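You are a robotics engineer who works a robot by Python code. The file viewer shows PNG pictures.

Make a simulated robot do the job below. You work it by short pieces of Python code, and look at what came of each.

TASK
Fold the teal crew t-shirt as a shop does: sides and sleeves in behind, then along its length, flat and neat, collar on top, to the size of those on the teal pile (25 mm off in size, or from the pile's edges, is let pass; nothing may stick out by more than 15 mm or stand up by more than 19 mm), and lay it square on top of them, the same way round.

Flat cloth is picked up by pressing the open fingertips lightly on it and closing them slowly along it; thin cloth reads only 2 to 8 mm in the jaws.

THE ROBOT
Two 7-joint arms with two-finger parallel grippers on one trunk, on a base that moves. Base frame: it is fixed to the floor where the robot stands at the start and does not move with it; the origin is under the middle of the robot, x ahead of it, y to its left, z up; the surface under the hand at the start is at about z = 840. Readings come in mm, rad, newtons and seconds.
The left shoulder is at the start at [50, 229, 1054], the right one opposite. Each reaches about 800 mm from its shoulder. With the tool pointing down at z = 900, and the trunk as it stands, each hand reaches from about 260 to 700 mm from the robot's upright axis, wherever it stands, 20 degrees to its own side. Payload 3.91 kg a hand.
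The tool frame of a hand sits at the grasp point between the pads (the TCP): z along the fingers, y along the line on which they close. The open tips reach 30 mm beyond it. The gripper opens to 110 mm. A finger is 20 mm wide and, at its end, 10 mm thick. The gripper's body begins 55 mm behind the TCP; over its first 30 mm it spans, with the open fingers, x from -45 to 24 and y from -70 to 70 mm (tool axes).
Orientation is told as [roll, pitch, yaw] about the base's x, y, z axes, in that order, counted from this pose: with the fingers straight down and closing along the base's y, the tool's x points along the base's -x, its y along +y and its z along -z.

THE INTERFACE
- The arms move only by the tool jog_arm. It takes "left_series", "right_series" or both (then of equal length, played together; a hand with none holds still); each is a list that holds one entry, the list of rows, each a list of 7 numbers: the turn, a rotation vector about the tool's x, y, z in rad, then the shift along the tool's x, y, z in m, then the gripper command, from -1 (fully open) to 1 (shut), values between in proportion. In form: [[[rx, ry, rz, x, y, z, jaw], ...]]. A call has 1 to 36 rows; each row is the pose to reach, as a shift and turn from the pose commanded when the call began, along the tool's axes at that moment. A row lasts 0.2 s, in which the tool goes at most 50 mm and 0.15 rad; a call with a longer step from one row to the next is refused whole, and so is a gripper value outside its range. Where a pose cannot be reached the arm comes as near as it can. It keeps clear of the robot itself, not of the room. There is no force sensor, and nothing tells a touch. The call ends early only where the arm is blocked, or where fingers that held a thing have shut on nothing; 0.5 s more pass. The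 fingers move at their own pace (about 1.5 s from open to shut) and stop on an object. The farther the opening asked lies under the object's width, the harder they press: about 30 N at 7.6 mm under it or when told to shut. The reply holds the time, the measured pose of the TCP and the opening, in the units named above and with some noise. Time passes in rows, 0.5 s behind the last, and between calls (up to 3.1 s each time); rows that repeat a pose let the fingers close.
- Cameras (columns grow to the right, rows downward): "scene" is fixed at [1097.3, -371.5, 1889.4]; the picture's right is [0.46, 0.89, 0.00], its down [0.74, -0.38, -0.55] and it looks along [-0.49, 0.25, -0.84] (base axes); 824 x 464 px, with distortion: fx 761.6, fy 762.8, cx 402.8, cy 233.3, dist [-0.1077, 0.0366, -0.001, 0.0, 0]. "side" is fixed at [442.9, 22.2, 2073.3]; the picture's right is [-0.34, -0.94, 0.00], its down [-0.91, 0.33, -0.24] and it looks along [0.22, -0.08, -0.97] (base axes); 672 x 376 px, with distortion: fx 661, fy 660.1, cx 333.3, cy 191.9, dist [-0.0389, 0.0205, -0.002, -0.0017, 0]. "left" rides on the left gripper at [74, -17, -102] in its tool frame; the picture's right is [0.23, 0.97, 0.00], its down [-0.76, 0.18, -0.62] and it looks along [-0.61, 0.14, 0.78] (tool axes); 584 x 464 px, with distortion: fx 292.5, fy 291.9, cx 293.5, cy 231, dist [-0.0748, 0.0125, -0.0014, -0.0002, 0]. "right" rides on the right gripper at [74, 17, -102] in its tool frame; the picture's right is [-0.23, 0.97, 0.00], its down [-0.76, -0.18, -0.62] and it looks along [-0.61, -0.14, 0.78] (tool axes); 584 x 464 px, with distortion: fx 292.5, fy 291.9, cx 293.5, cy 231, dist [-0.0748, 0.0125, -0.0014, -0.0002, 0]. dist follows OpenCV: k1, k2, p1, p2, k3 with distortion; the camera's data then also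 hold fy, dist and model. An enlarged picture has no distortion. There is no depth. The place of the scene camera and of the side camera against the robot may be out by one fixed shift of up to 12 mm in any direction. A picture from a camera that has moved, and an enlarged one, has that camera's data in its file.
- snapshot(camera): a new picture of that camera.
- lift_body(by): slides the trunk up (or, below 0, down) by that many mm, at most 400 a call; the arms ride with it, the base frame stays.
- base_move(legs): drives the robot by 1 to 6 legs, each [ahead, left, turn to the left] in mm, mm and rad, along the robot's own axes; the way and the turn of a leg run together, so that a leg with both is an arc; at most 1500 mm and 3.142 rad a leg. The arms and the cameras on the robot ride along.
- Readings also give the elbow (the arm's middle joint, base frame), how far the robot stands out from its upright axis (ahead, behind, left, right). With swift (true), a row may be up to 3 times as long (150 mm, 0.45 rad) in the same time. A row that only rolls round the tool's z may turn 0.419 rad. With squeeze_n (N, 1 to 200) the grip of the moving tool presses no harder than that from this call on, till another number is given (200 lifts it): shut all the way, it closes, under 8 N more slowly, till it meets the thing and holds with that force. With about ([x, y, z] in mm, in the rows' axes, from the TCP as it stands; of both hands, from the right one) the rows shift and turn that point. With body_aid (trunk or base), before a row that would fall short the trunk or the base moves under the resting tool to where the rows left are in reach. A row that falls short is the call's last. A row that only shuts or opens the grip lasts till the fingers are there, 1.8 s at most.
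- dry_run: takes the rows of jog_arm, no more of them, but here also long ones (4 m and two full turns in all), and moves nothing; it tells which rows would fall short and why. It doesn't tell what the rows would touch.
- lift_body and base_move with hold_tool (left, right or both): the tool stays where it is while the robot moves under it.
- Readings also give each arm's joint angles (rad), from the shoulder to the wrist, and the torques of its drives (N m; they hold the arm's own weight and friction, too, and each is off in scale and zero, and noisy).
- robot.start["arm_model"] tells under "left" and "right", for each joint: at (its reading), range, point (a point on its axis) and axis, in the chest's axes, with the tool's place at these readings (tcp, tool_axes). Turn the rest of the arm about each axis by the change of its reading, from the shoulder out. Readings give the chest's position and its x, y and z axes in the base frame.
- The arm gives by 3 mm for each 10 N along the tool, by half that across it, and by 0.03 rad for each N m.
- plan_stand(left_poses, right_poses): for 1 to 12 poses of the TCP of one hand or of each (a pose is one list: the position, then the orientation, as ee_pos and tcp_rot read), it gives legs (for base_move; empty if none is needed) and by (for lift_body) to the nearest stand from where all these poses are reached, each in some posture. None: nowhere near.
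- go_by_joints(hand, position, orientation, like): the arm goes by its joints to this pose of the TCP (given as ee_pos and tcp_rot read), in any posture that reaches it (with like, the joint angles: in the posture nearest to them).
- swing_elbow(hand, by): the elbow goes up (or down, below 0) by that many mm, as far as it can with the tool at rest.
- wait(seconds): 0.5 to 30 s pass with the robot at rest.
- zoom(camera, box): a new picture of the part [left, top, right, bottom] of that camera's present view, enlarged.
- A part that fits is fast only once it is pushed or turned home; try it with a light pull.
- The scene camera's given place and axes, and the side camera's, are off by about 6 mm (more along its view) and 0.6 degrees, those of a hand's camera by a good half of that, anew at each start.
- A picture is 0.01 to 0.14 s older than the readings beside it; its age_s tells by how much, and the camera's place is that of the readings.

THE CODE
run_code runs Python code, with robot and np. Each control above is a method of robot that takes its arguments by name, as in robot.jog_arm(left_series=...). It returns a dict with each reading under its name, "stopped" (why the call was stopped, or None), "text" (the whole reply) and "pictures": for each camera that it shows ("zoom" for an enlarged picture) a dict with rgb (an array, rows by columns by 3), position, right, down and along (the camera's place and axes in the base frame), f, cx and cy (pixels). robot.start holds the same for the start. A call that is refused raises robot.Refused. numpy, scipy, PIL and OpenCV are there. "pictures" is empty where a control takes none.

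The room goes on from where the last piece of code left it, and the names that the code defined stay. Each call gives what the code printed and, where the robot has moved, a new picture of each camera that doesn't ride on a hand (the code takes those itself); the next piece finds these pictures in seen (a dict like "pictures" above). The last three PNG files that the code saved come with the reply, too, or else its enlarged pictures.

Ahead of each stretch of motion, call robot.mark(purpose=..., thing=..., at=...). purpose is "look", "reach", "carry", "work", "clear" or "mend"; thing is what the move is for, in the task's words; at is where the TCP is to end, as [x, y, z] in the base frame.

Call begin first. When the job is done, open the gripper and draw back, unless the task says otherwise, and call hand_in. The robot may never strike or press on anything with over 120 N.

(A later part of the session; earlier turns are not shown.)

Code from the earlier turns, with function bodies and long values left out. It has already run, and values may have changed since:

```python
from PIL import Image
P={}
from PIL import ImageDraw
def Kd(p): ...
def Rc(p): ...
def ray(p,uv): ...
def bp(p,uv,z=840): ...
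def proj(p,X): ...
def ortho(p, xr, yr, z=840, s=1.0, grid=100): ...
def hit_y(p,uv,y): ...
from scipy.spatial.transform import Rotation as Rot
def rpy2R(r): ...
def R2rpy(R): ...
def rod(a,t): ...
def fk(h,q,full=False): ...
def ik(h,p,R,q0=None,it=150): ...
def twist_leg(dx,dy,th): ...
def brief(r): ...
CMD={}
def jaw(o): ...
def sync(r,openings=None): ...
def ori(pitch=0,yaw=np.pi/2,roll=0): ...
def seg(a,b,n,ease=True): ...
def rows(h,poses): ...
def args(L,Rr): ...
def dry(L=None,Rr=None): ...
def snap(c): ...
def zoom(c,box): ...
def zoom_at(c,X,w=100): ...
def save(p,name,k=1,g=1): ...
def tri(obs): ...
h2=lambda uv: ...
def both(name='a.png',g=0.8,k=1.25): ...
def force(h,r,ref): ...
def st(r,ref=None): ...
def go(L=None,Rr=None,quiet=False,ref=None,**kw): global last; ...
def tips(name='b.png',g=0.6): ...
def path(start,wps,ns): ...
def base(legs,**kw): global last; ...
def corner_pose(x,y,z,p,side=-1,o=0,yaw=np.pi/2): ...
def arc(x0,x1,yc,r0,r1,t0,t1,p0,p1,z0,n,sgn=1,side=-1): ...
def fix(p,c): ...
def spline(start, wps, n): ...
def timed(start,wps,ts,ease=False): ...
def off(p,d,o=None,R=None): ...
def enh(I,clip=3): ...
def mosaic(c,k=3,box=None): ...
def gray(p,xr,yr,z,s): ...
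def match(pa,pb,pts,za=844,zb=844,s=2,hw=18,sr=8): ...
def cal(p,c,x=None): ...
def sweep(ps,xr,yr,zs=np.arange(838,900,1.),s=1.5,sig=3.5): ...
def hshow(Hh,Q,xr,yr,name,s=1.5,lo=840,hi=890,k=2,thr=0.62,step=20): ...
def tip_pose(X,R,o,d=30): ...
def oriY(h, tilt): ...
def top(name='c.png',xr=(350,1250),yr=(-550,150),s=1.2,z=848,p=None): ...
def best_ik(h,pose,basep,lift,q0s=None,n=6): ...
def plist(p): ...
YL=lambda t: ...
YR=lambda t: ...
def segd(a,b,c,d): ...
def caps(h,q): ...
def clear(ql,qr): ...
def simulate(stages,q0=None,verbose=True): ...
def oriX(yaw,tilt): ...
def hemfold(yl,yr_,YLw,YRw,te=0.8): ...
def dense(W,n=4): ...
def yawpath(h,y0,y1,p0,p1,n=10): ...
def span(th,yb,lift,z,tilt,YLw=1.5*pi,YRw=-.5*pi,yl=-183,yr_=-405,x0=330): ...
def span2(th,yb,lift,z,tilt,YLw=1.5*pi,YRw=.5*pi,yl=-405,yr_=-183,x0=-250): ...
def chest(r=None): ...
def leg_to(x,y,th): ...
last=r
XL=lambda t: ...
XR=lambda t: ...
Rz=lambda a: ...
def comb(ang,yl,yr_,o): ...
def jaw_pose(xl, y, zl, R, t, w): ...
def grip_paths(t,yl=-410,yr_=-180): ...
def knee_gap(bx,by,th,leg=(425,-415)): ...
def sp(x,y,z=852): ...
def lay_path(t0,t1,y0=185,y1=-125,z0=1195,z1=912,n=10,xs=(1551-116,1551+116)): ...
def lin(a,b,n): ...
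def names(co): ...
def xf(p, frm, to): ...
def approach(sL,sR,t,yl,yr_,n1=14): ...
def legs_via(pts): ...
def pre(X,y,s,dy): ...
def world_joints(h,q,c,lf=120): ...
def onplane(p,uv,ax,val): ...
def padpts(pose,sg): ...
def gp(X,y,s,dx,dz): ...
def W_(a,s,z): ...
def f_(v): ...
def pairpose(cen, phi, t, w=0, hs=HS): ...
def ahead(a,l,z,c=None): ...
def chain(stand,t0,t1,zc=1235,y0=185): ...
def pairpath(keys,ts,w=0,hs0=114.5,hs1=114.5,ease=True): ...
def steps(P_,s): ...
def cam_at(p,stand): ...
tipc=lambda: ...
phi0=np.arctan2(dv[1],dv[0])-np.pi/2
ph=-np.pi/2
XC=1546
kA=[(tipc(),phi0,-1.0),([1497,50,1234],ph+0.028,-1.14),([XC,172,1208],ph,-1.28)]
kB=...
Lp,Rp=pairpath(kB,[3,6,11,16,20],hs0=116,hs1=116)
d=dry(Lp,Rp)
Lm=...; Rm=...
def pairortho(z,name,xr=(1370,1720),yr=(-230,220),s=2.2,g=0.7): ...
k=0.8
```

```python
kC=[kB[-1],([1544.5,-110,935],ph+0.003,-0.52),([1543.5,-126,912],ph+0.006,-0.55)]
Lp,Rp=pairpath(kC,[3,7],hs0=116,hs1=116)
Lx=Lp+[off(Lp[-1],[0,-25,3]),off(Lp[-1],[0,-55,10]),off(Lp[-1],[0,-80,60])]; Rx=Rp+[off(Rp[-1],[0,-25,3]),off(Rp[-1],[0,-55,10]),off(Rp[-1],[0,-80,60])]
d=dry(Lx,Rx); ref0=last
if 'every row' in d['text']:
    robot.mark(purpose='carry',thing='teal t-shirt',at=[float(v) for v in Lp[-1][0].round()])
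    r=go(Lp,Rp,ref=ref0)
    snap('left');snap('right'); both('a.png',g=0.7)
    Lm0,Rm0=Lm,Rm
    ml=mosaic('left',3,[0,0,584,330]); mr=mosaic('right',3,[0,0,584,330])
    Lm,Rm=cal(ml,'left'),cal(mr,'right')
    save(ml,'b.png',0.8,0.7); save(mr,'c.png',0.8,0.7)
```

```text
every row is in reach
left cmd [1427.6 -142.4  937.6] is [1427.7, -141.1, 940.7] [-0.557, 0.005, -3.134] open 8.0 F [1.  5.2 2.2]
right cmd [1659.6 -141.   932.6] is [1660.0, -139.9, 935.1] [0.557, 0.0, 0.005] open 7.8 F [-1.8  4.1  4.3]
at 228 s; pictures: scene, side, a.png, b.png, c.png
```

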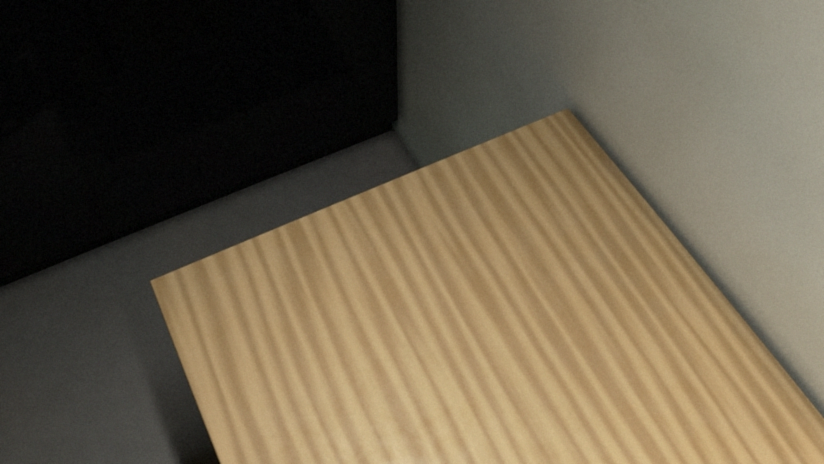

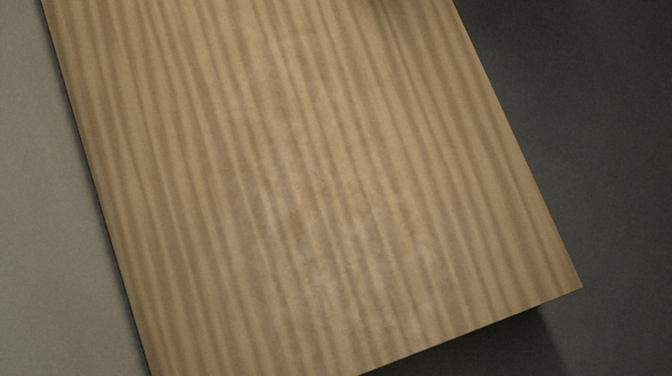

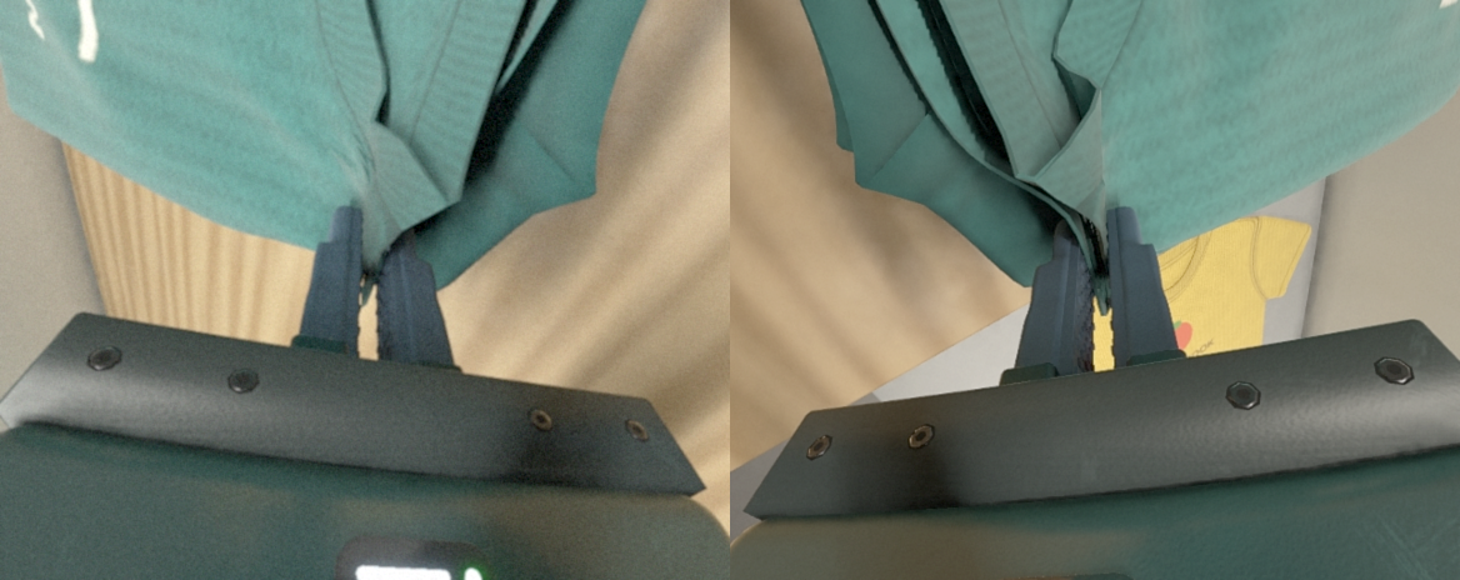

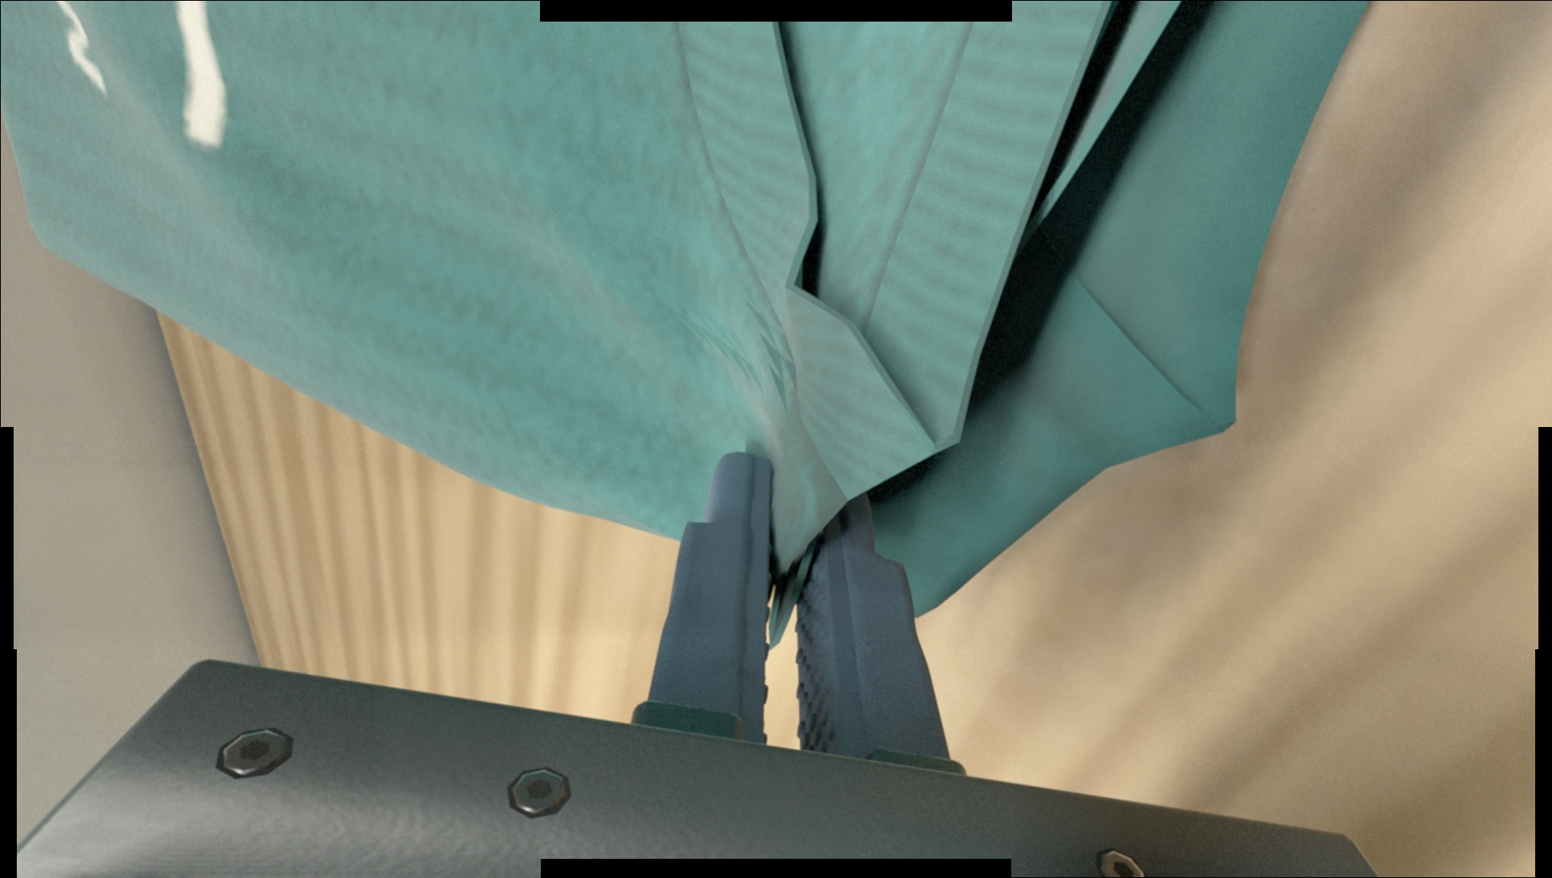

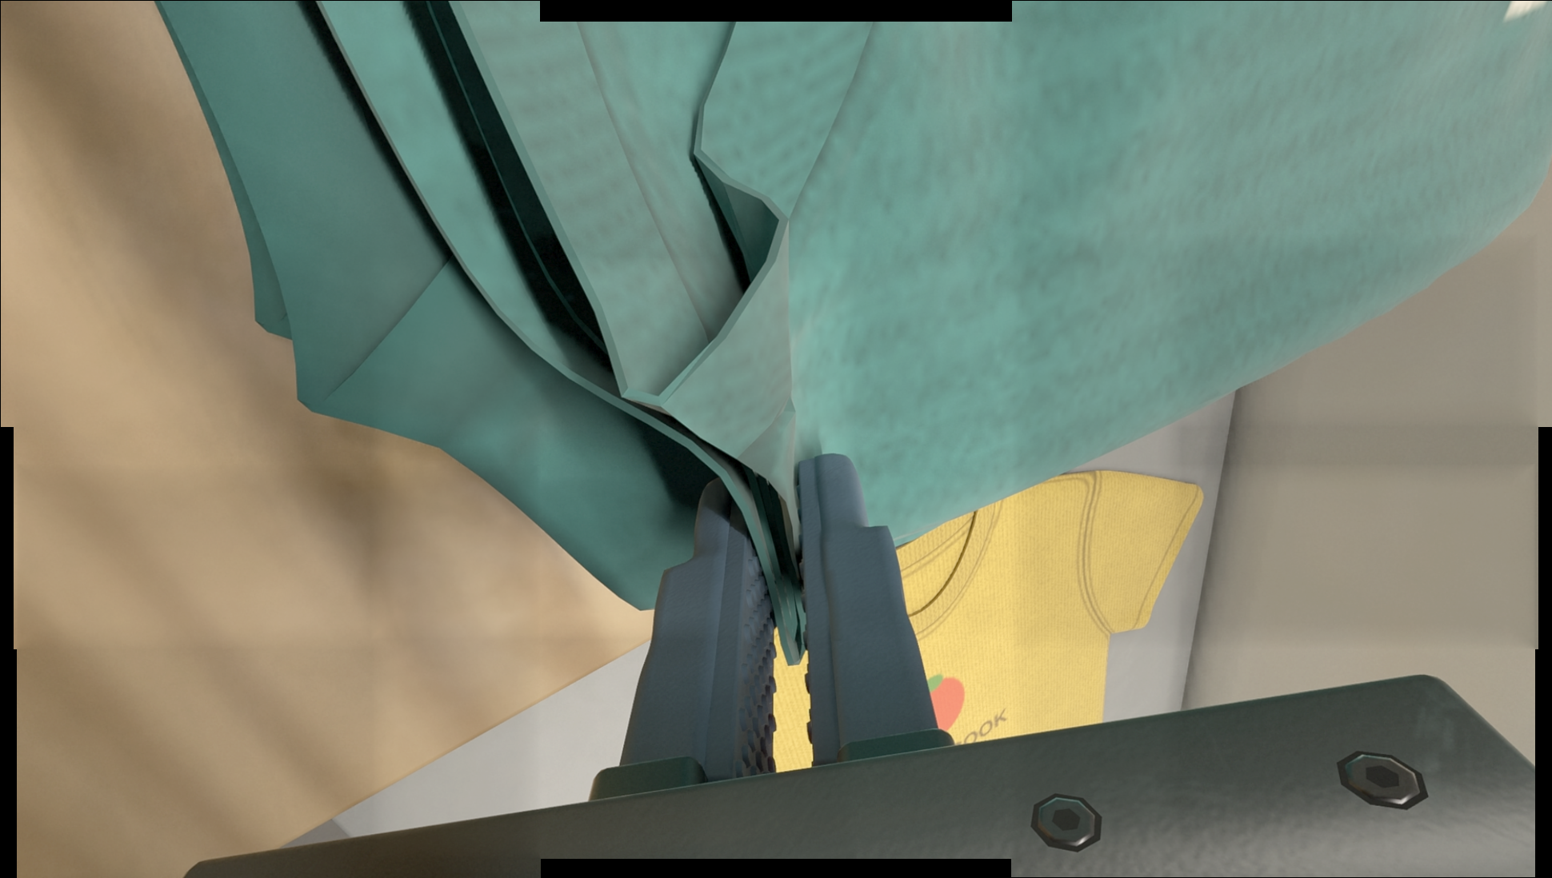

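```python
k=0.8
def t2(A_,a_,B_,b_): return tri([(A_,np.array(a_)/k),(B_,np.array(b_)/k)])
print('pile L tip',t2(Lm0,[1397,436],Lm,[1236,423]),'L collar base',t2(Lm0,[1277,474],Lm,[1106,468]))
print('pile R tip',t2(Rm0,[137,398],Rm,[298,400]),'R collar base',t2(Rm0,[266,438],Rm,[440,448]),'R shoulder',t2(Rm0,[462,581],Rm,[640,609]))
xr,yr=(1380,1710),(-210,-60)
for A_,B_,nm,xr in ((Lm0,Lm,'a.png',(1380,1540)),(Rm0,Rm,'b.png',(1550,1710))):
    Hh,Q=sweep([A_,B_],xr,yr,zs=np.arange(838,930,1.),s=2,sig=4); hshow(Hh,Q,xr,yr,nm,s=2,lo=850,hi=920,k=2.4,step=10,thr=0.5)
pairortho(925,'c.png')
for z in (915,925,935): print(z,'fold corners',bp(Lm,np.array([[40,243]])/k,z).round(),bp(Rm,np.array([[1535,200]])/k,z).round(),'before',bp(Lm0,np.array([[185,240]])/k,z).round(),bp(Rm0,np.array([[1390,210]])/k,z).round())
print('bar end',t2(Lm0,[364,158],Lm,[206,147]),'wave end',t2(Lm0,[251,106],Lm,[104,92]))
```

```text
pile L tip (array([1466.8, -192.4,  886.2]), [0.0, 0.0]) L collar base (array([1450.9, -177.3,  887.3]), [0.0, 0.0])
pile R tip (array([1616.2, -192.1,  881.4]), [0.0, 0.0]) R collar base (array([1632. , -175.6,  883.8]), [0.1, 0.1]) R shoulder (array([1679.7, -154.9,  893.1]), [0.1, 0.1])
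915 fold corners [[1370.  219.  915.]] [[1692.  204.  915.]] before [[1389.  206.  915.]] [[1687.  200.  915.]]
925 fold corners [[1380.  186.  925.]] [[1683.  171.  925.]] before [[1396.  186.  925.]] [[1681.  180.  925.]]
935 fold corners [[1391.  152.  935.]] [[1674.  138.  935.]] before [[1402.  165.  935.]] [[1676.  159.  935.]]
bar end (array([1433.2,  124.2,  892. ]), [5.1, 5.1]) wave end (array([1435.7,  179.1,  894.8]), [5.1, 5.1])
at 228 s; pictures: a.png, b.png, c.png
```

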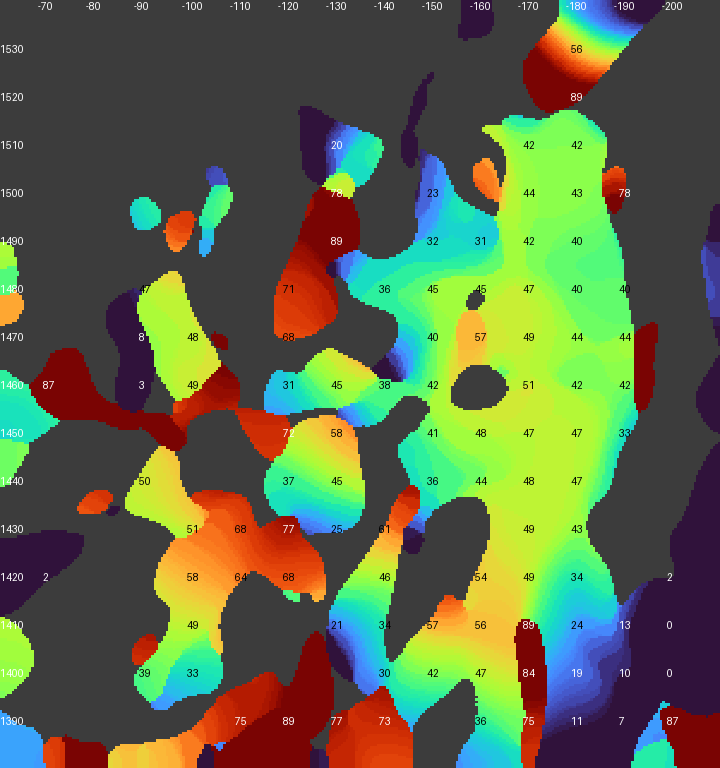

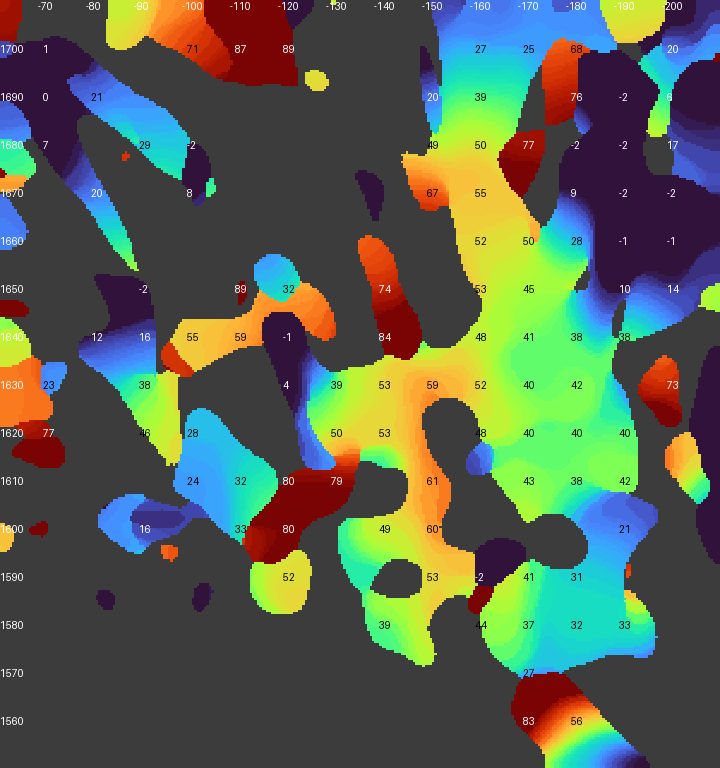

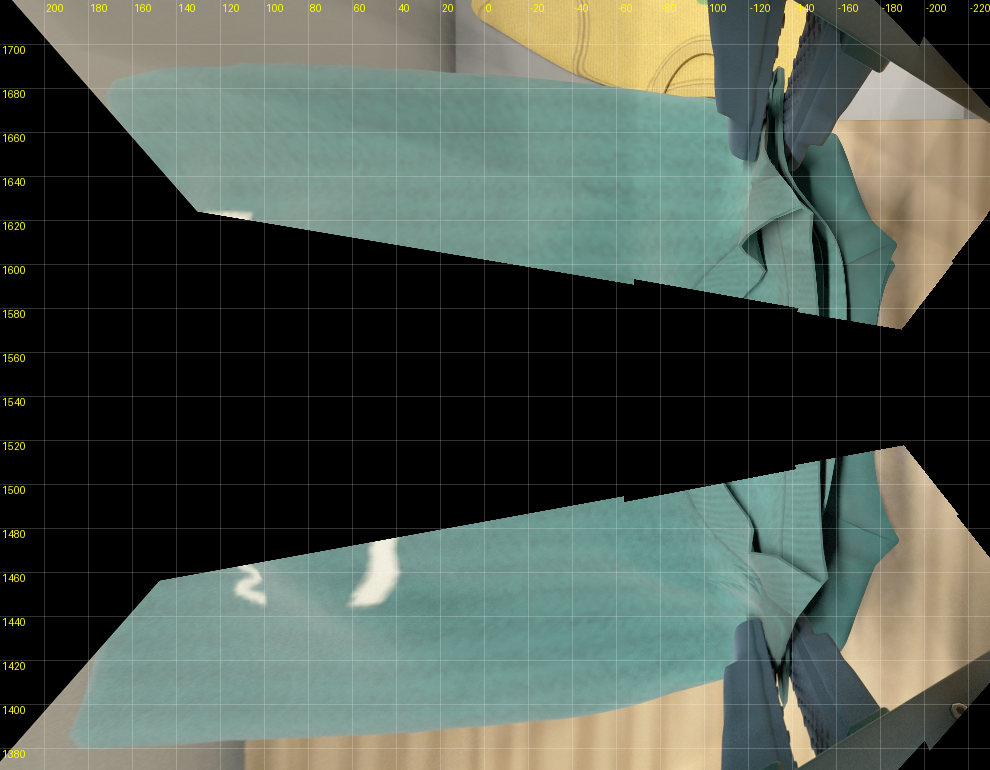

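```python
def pp(cen,t,w): return pairpose(cen,ph+0.006,t,w,116)
W=[pp([1543.5,-126,918],-0.55,16),pp([1543.5,-128,922],-0.57,28),pp([1543.5,-150,923],-0.62,30),pp([1543.5,-180,924],-0.62,30),pp([1543.5,-200,945],-0.5,30),pp([1543.5,-195,1000],-0.35,30)]
ts=[2,4,7,10,12,15]
sL=[CMD['left'][0],CMD['left'][1],8]; sR=[CMD['right'][0],CMD['right'][1],8]
Lp=timed(sL,[w[0] for w in W],ts); Rp=timed(sR,[w[1] for w in W],ts)
Lp[0][2]=Rp[0][2]=14
print([round(p_[2]) for p_ in Lp],steps(Lp,sL))
d=dry(Lp,Rp)
if 'every row' in d['text']:
    robot.mark(purpose='clear',thing='teal t-shirt',at=[float(v) for v in Lp[-1][0].round()])
    r=go(Lp,Rp)
    snap('left');snap('right'); both('a.png',g=0.7)
    ml=mosaic('left',3,[0,0,584,330]); mr=mosaic('right',3,[0,0,584,330])
    Lm,Rm=cal(ml,'left'),cal(mr,'right')
    save(ml,'b.png',0.8,0.7); save(mr,'c.png',0.8,0.7)
```

```text
[14, 16, 22, 28, 29, 29, 30, 30, 30, 30, 30, 30, 30, 30, 30] (23.0, 0.06)
every row is in reach
left cmd [1427.6 -206.  1028.2] is [1426.9, -205.0, 1027.8] [-0.351, 0.004, -3.138] open 31.2 F 
right cmd [1659.6 -204.6 1023.2] is [1659.6, -204.5, 1024.2] [0.353, -0.002, 0.005] open 31.0 F
at 232 s; pictures: scene, side, a.png, b.png, c.png
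```

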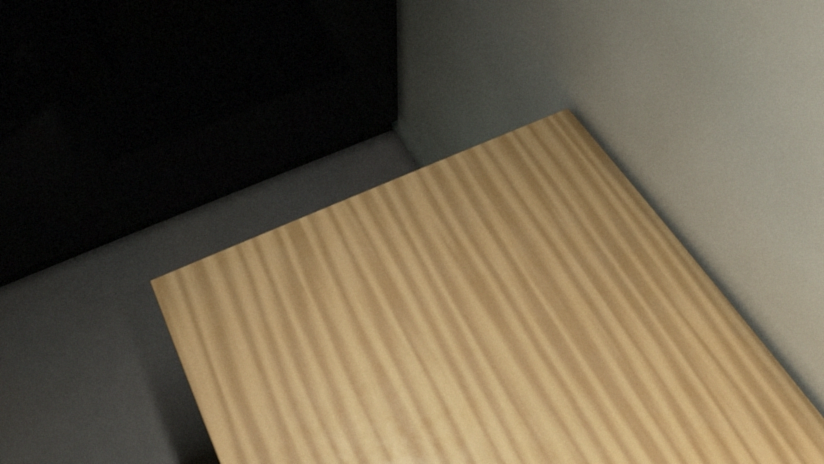

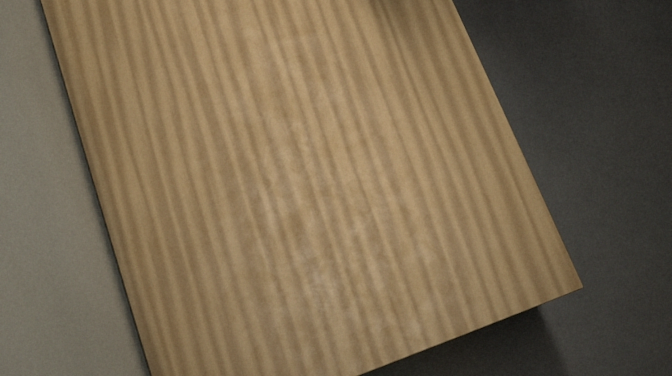

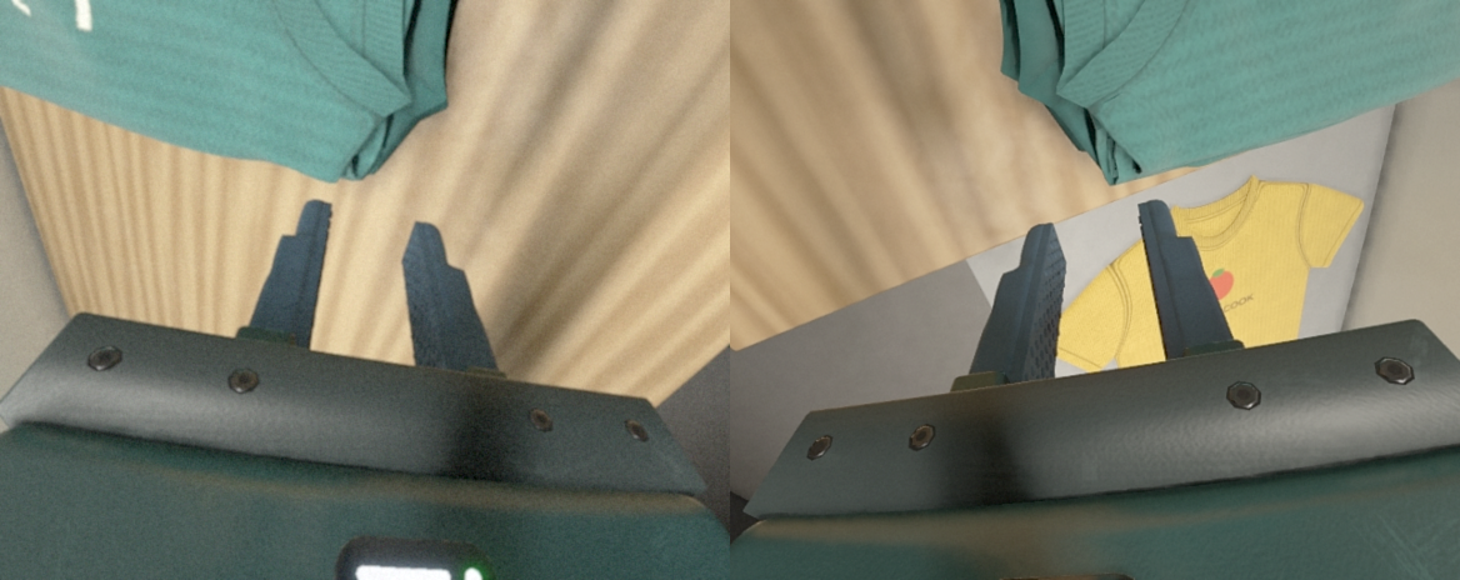

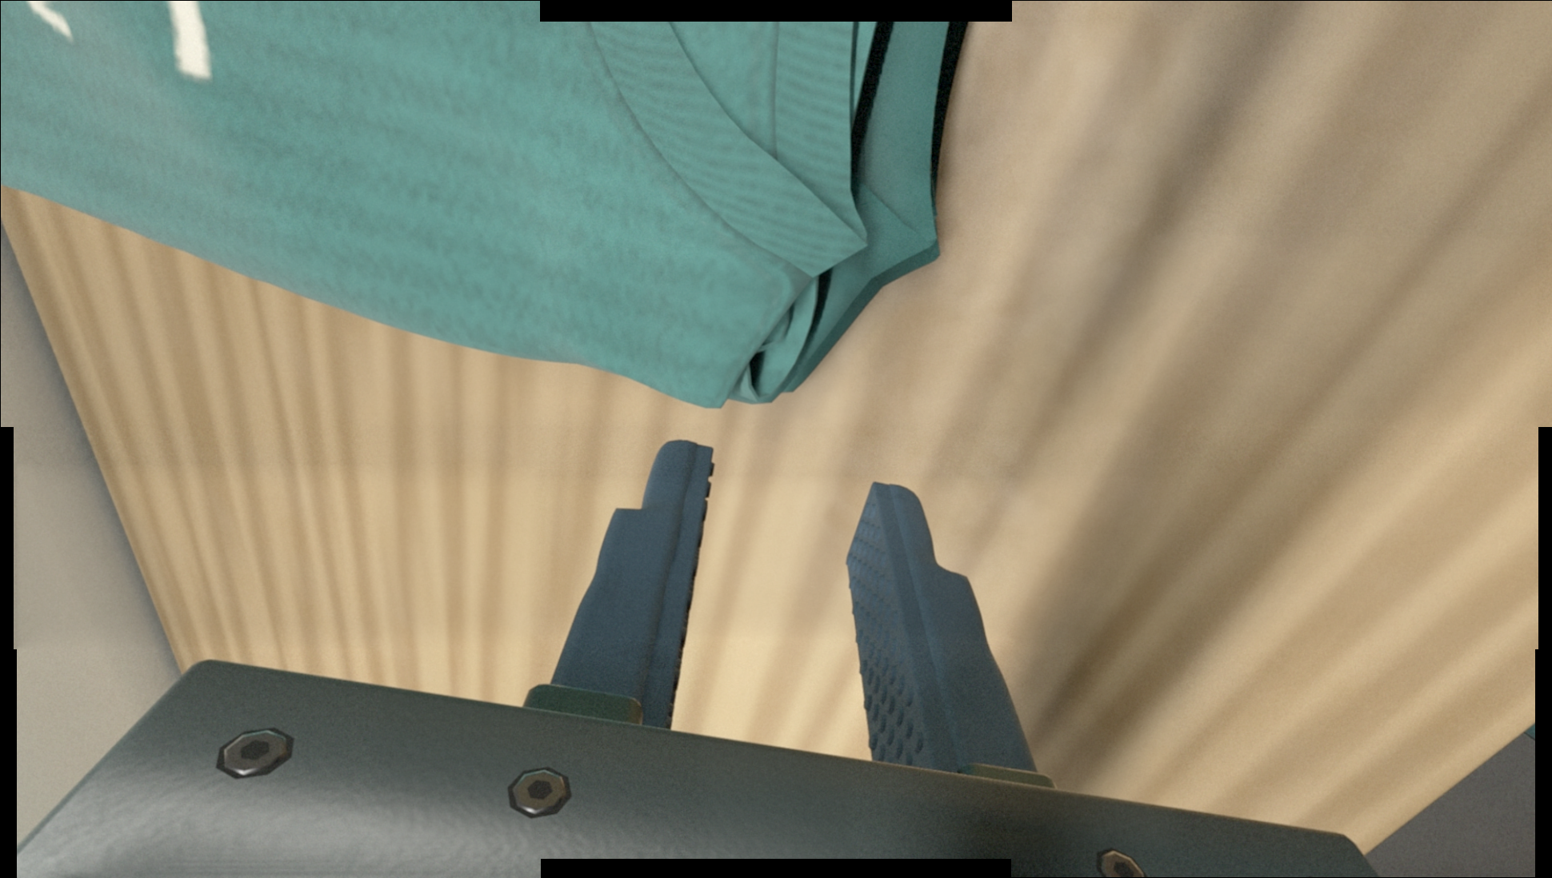

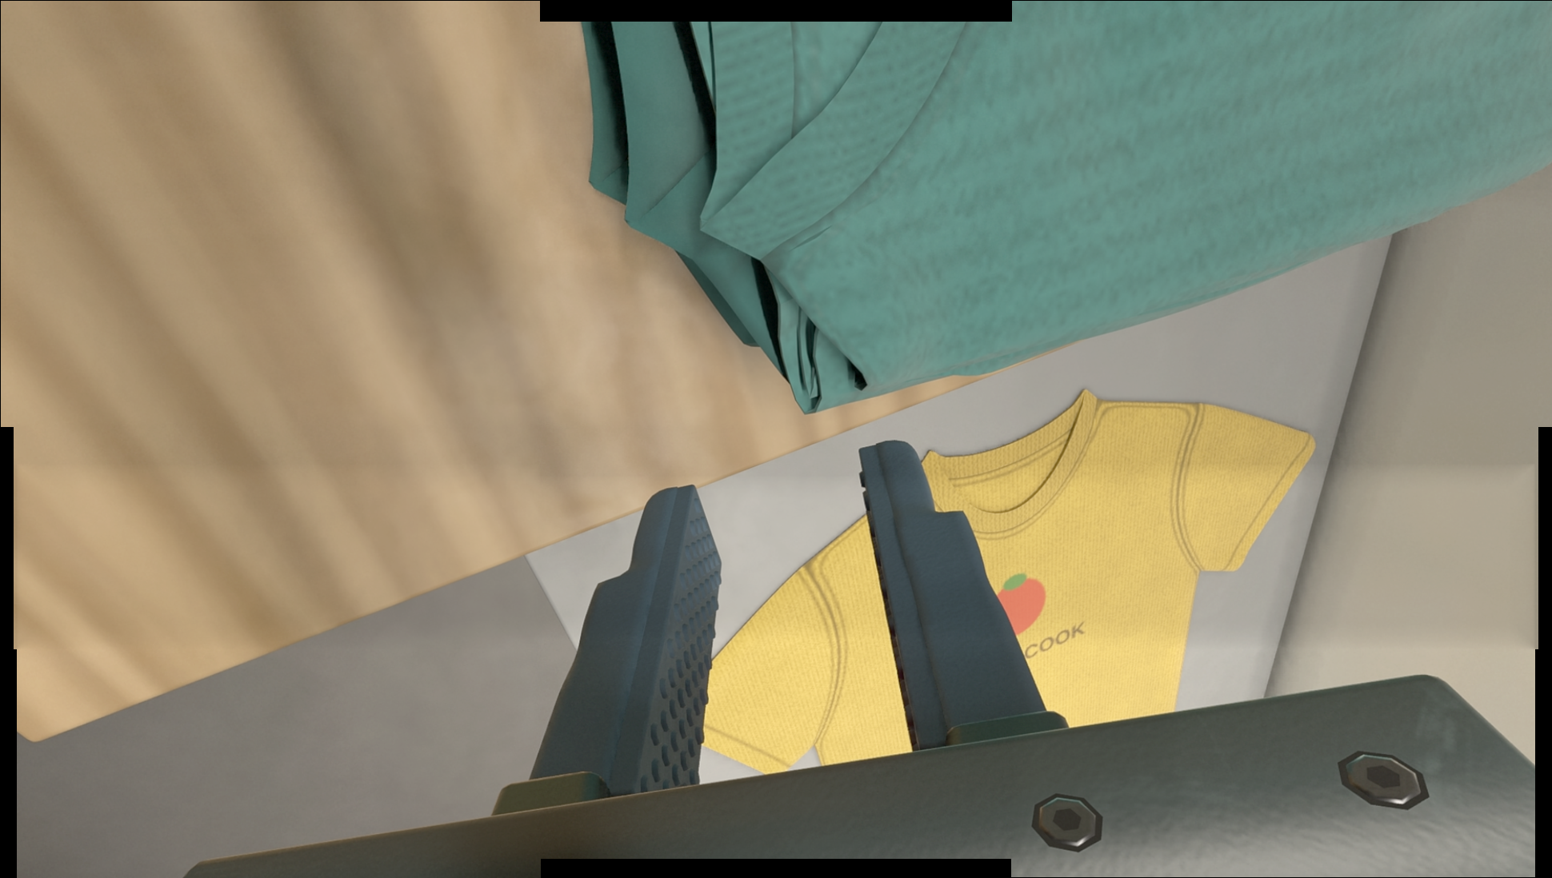

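```python
LmA,RmA=Lm,Rm
RN=Rot.from_euler('x',0.12).as_matrix()@ori(0,np.pi/2); print(RN.round(2))
eL=[np.array([1436,-205,1150.]),Rz(-0.2)@RN,110]; eR=[np.array([1646,-205,1146.]),Rz(0.2)@RN,110]
Lp,Rp=seg(CMD['left'],eL,15),seg(CMD['right'],eR,15)
print(steps(Lp,CMD['left']),steps(Rp,CMD['right']))
d=dry(Lp,Rp); cur=(*chest(),120); simulate([('back',cur,Lp,Rp)])
def campose(h,pose):
    p_=dict(P[h]); R1=rpy2R(last[h+'_tcp_rot']); T1=np.array(last[h+'_ee_pos']); M=pose[1]@R1.T
    p_['position']=M@(np.array(p_['position'])-T1)+pose[0]
    for k_ in ('right','down','along'): p_[k_]=M@np.array(p_[k_])
    return p_
box=np.array([[1395,-195,915],[1690,-195,915],[1690,175,925],[1395,175,925]],float)
for h,e in (('left',eL),('right',eR)):
    cp=campose(h,e); print(h,cp['position'].round(),proj(cp,box).round().tolist(),'tips',proj(cp,[e[0]+e[1]@[0,s_*55,30] for s_ in (-1,1)]).round().tolist())
```

```text
[[-0.   -1.    0.  ]
 [-0.99  0.    0.12]
 [-0.12  0.   -0.99]]
(10.2, 0.149) (10.3, 0.148)
every row is in reach
   back err 0.001 0.001 arm-arm 31 torso 145 margin 0.28 0.30 [1.9, 0.3, -1.4, 1.6, -1.4, 1.7, -2.0] [2.2, 0.8, -1.8, 1.9, -1.2, 1.6, -2.2]
left [1436. -291. 1243.] [[339.0, 75.0], [67.0, 71.0], [160.0, 279.0], [313.0, 286.0]] tips [[185.0, 163.0], [392.0, 205.0]]
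right [1646. -292. 1238.] [[520.0, 73.0], [245.0, 77.0], [272.0, 288.0], [426.0, 281.0]] tips [[194.0, 207.0], [401.0, 165.0]]
at 232 s; pictures: scene, side
```

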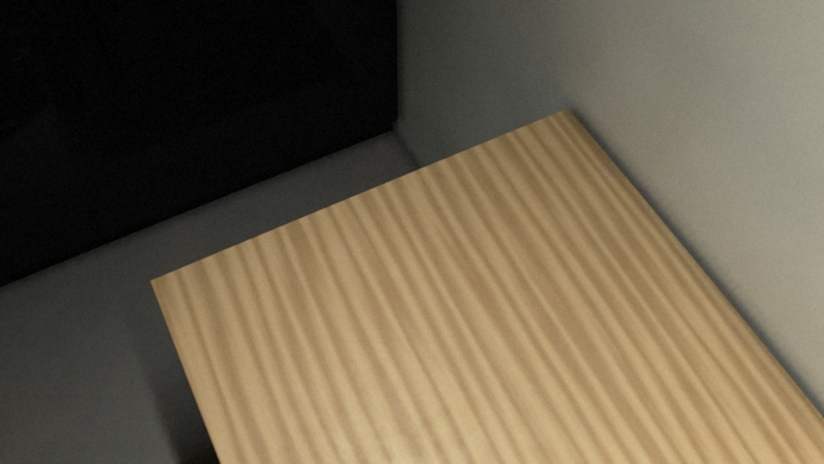

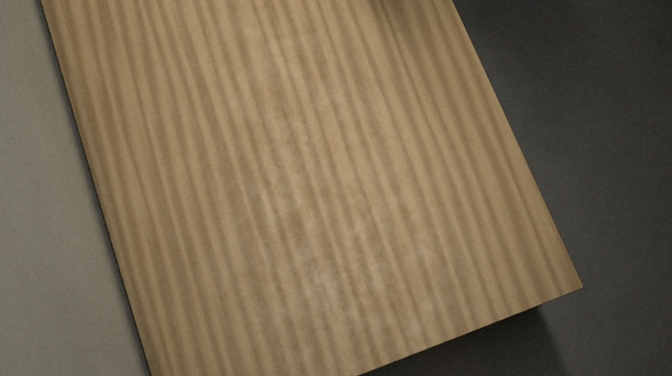

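```python
RN=Rot.from_euler('x',0.22).as_matrix()@ori(0,np.pi/2)
eL=[np.array([1440,-170,1175.]),Rz(-0.36)@RN,110]; eR=[np.array([1642,-170,1171.]),Rz(0.36)@RN,110]
Lp,Rp=seg(CMD['left'],eL,17),seg(CMD['right'],eR,17)
print(steps(Lp,CMD['left']),steps(Rp,CMD['right']))
for h,e in (('left',eL),('right',eR)):
    cp=campose(h,e); print(h,cp['position'].round(),proj(cp,box).round().tolist())
d=dry(Lp,Rp); simulate([('back',cur,Lp,Rp)])
if 'every row' in d['text']:
    robot.mark(purpose='clear',thing='teal t-shirt',at=[1440,-170,1175])
    r=go(Lp,Rp)
    snap('left');snap('right'); both('a.png',g=0.8)
    ml=mosaic('left',4,[60,0,430,290]); mr=mosaic('right',4,[154,0,524,290])
    LmB,RmB=cal(ml,'left'),cal(mr,'right')
    save(np.array(ml['rgb'])[::-1,::-1],'b.png',0.85,0.8); save(np.array(mr['rgb'])[::-1,::-1],'c.png',0.85,0.8)
```

```text
(11.1, 0.142) (11.2, 0.141)
left [1423. -264. 1259.] [[350.0, -4.0], [81.0, 43.0], [200.0, 247.0], [350.0, 240.0]]
right [1659. -264. 1254.] [[506.0, 45.0], [233.0, -3.0], [236.0, 242.0], [386.0, 249.0]]
every row is in reach
   back err 0.001 0.001 arm-arm 29 torso 148 margin 0.33 0.30 [1.9, 0.3, -1.4, 1.5, -1.4, 1.7, -2.3] [2.2, 0.8, -1.8, 1.8, -1.2, 1.5, -2.5]
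left cmd [1440. -170. 1175.] is [1439.9, -168.9, 1175.4] [-0.005, -0.218, 1.208] open 107.7 F 
right cmd [1642. -170. 1171.] is [1641.7, -170.2, 1171.6] [0.0, -0.223, 1.934] open 109.8 F
at 236 s; pictures: scene, side, a.png, b.png, c.png
```

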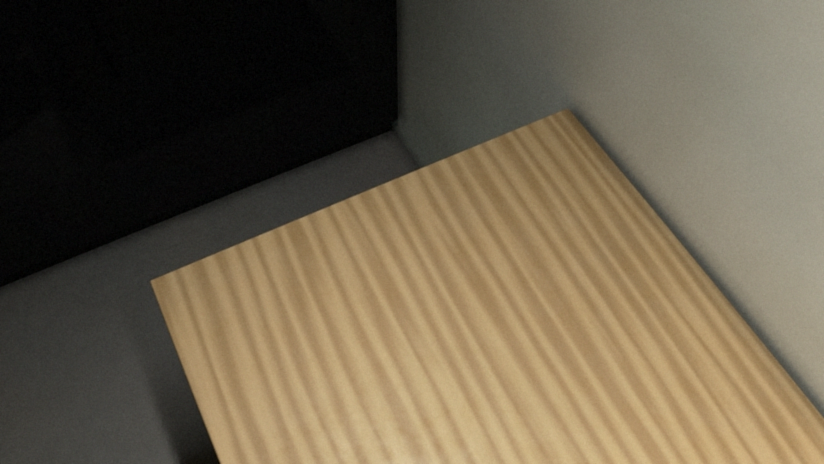

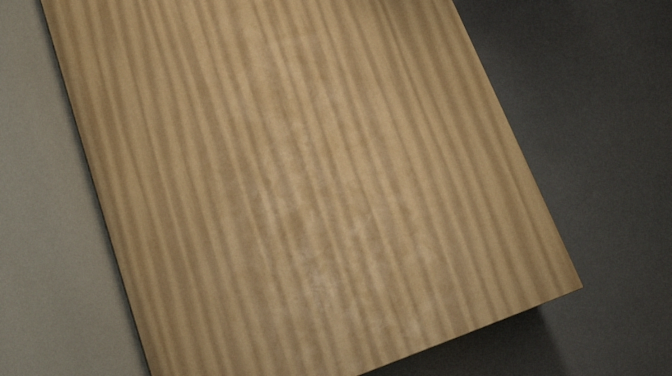

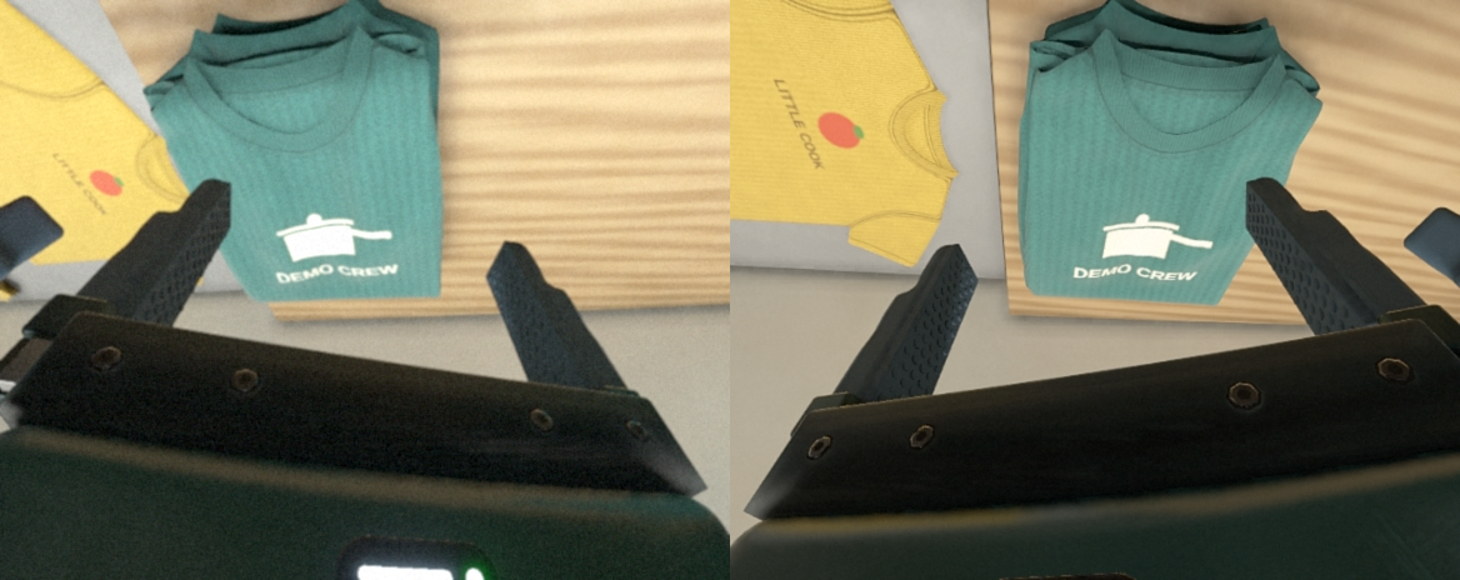

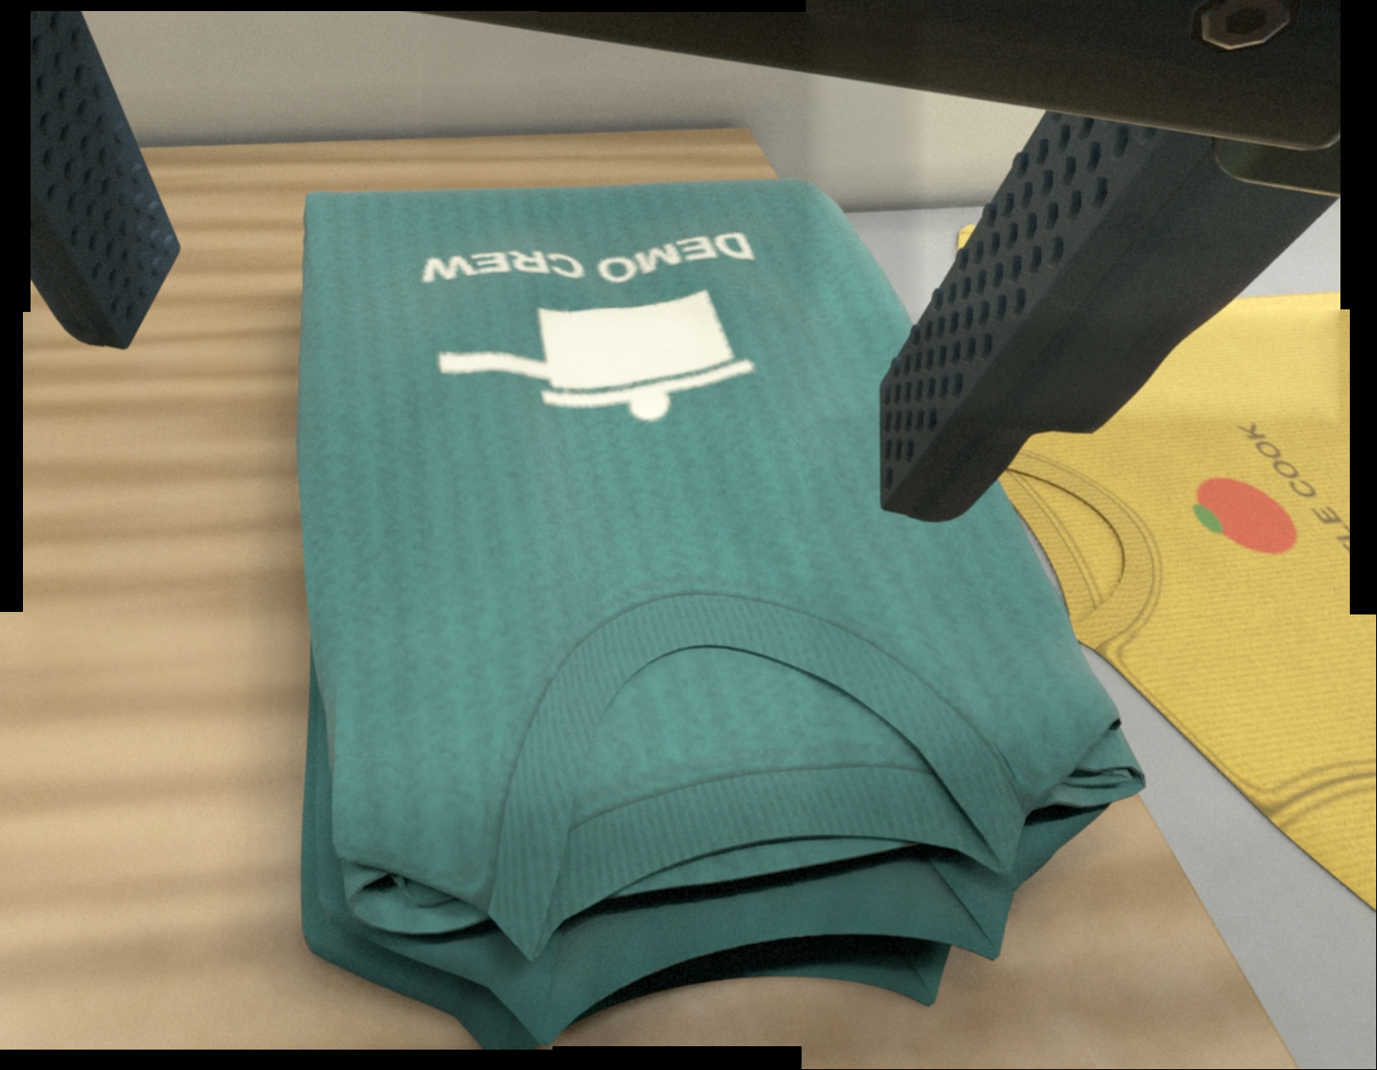

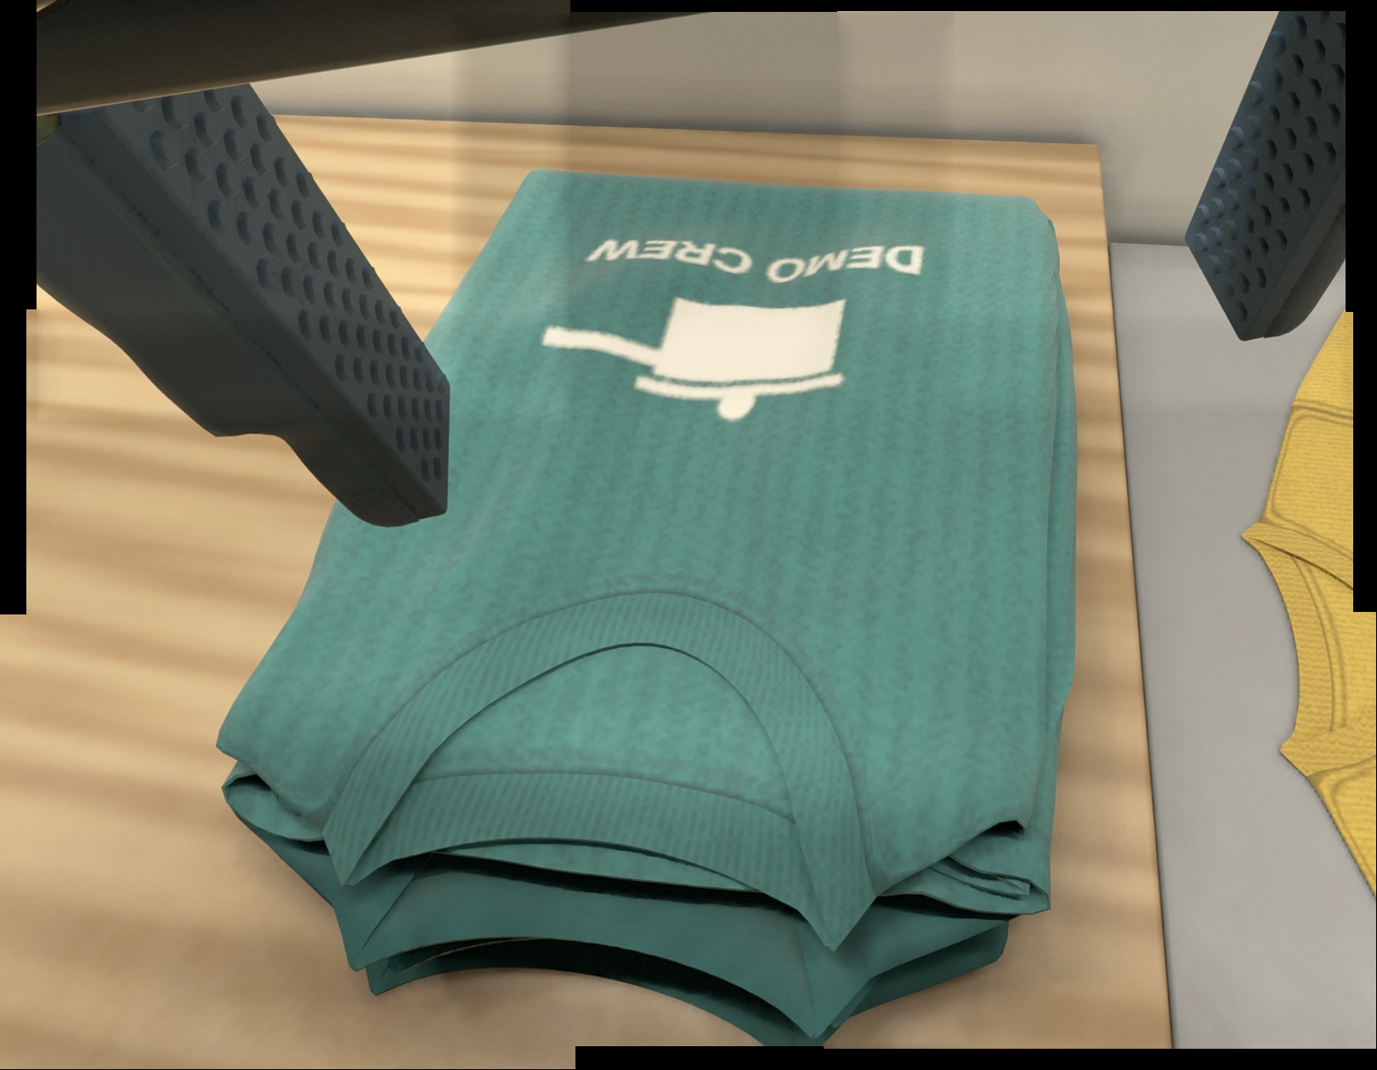

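```python
k=0.85
def U(m,uv): h_,w_=m['rgb'].shape[:2]; return np.array([w_-1-uv[0]/k,h_-1-uv[1]/k])
pairs={'my L tip':([532,960],[346,886]),'my R tip':([1003,872],[833,950]),'pile L tip':([545,1043],[357,970]),'pile R tip':([995,960],[817,1038]),
'L collar base':([490,915],[324,831]),'R collar base':([1024,820],[876,893]),'L shoulder':([338,857],[217,745]),'R shoulder':([1118,718],[1025,822]),'R hem':([1144,787],[1049,909]),'L hem':([352,915],[222,790]),
'knob':([650,405],[735,405]),'pot bl':([539,309],[677,298]),'pot br':([708,291],[845,299]),'handle':([440,362],[545,335]),'W':([423,282],[588,261]),'D':([753,259],[921,274]),'far L':([308,194],[532,171]),'far R':([805,181],[1030,199]),'table corner':([750,129],[1099,146]),'neck x L':([569,830],[416,779]),'neck x R':([935,772],[792,820])}
for n_,(a_,b_) in pairs.items(): print(n_,*tri([(LmB,U(LmB,a_)),(RmB,U(RmB,b_))]))
xr,yr=(1370,1715),(-215,200)
Hh,Q=sweep([LmB,RmB],xr,yr,zs=np.arange(870,960,1.),s=1.5,sig=4); hshow(Hh,Q,xr,yr,'a.png',lo=895,hi=945,k=2,thr=0.45)
```

```text
my L tip [1463.  -173.9  895.9] [0.2, 0.2]
my R tip [1620.2 -170.1  894.1] [0.8, 0.8]
pile L tip [1466.3 -189.5  872. ] [0.5, 0.5]
pile R tip [1616.5 -187.4  871.4] [0.4, 0.4]
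L collar base [1451.3 -162.5  903.3] [0.2, 0.2]
R collar base [1631.8 -157.1  901.2] [0.5, 0.5]
L shoulder [1406.8 -145.6  915.2] [0.0, 0.0]
R shoulder [1676.  -135.3  913.3] [0.4, 0.4]
R hem [1684.5 -151.6  894.3] [0.6, 0.6]
L hem [1410.3 -156.6  904.5] [1.3, 1.3]
knob [1546.8   18.2  913.1] [0.2, 0.2]
pot bl [1505.1   74.7  921.4] [0.2, 0.2]
pot br [1588.7   74.7  927.2] [0.1, 0.1]
handle [1453.9   37.3  929.3] [0.3, 0.3]
W [1451.1   97.3  921.7] [0.4, 0.4]
D [1622.3  101.5  921.9] [0.1, 0.1]
far L [1395.5  162.5  928.4] [0.6, 0.6]
far R [1674.8  163.6  923.1] [0.1, 0.1]
table corner [1729.1  354.5  826.9] [0.4, 0.4]
neck x L [1478.1 -145.9  911.4] [0.3, 0.3]
neck x R [1603.7 -143.   910.6] [0.0, 0.0]
at 236 s; pictures: a.png
```

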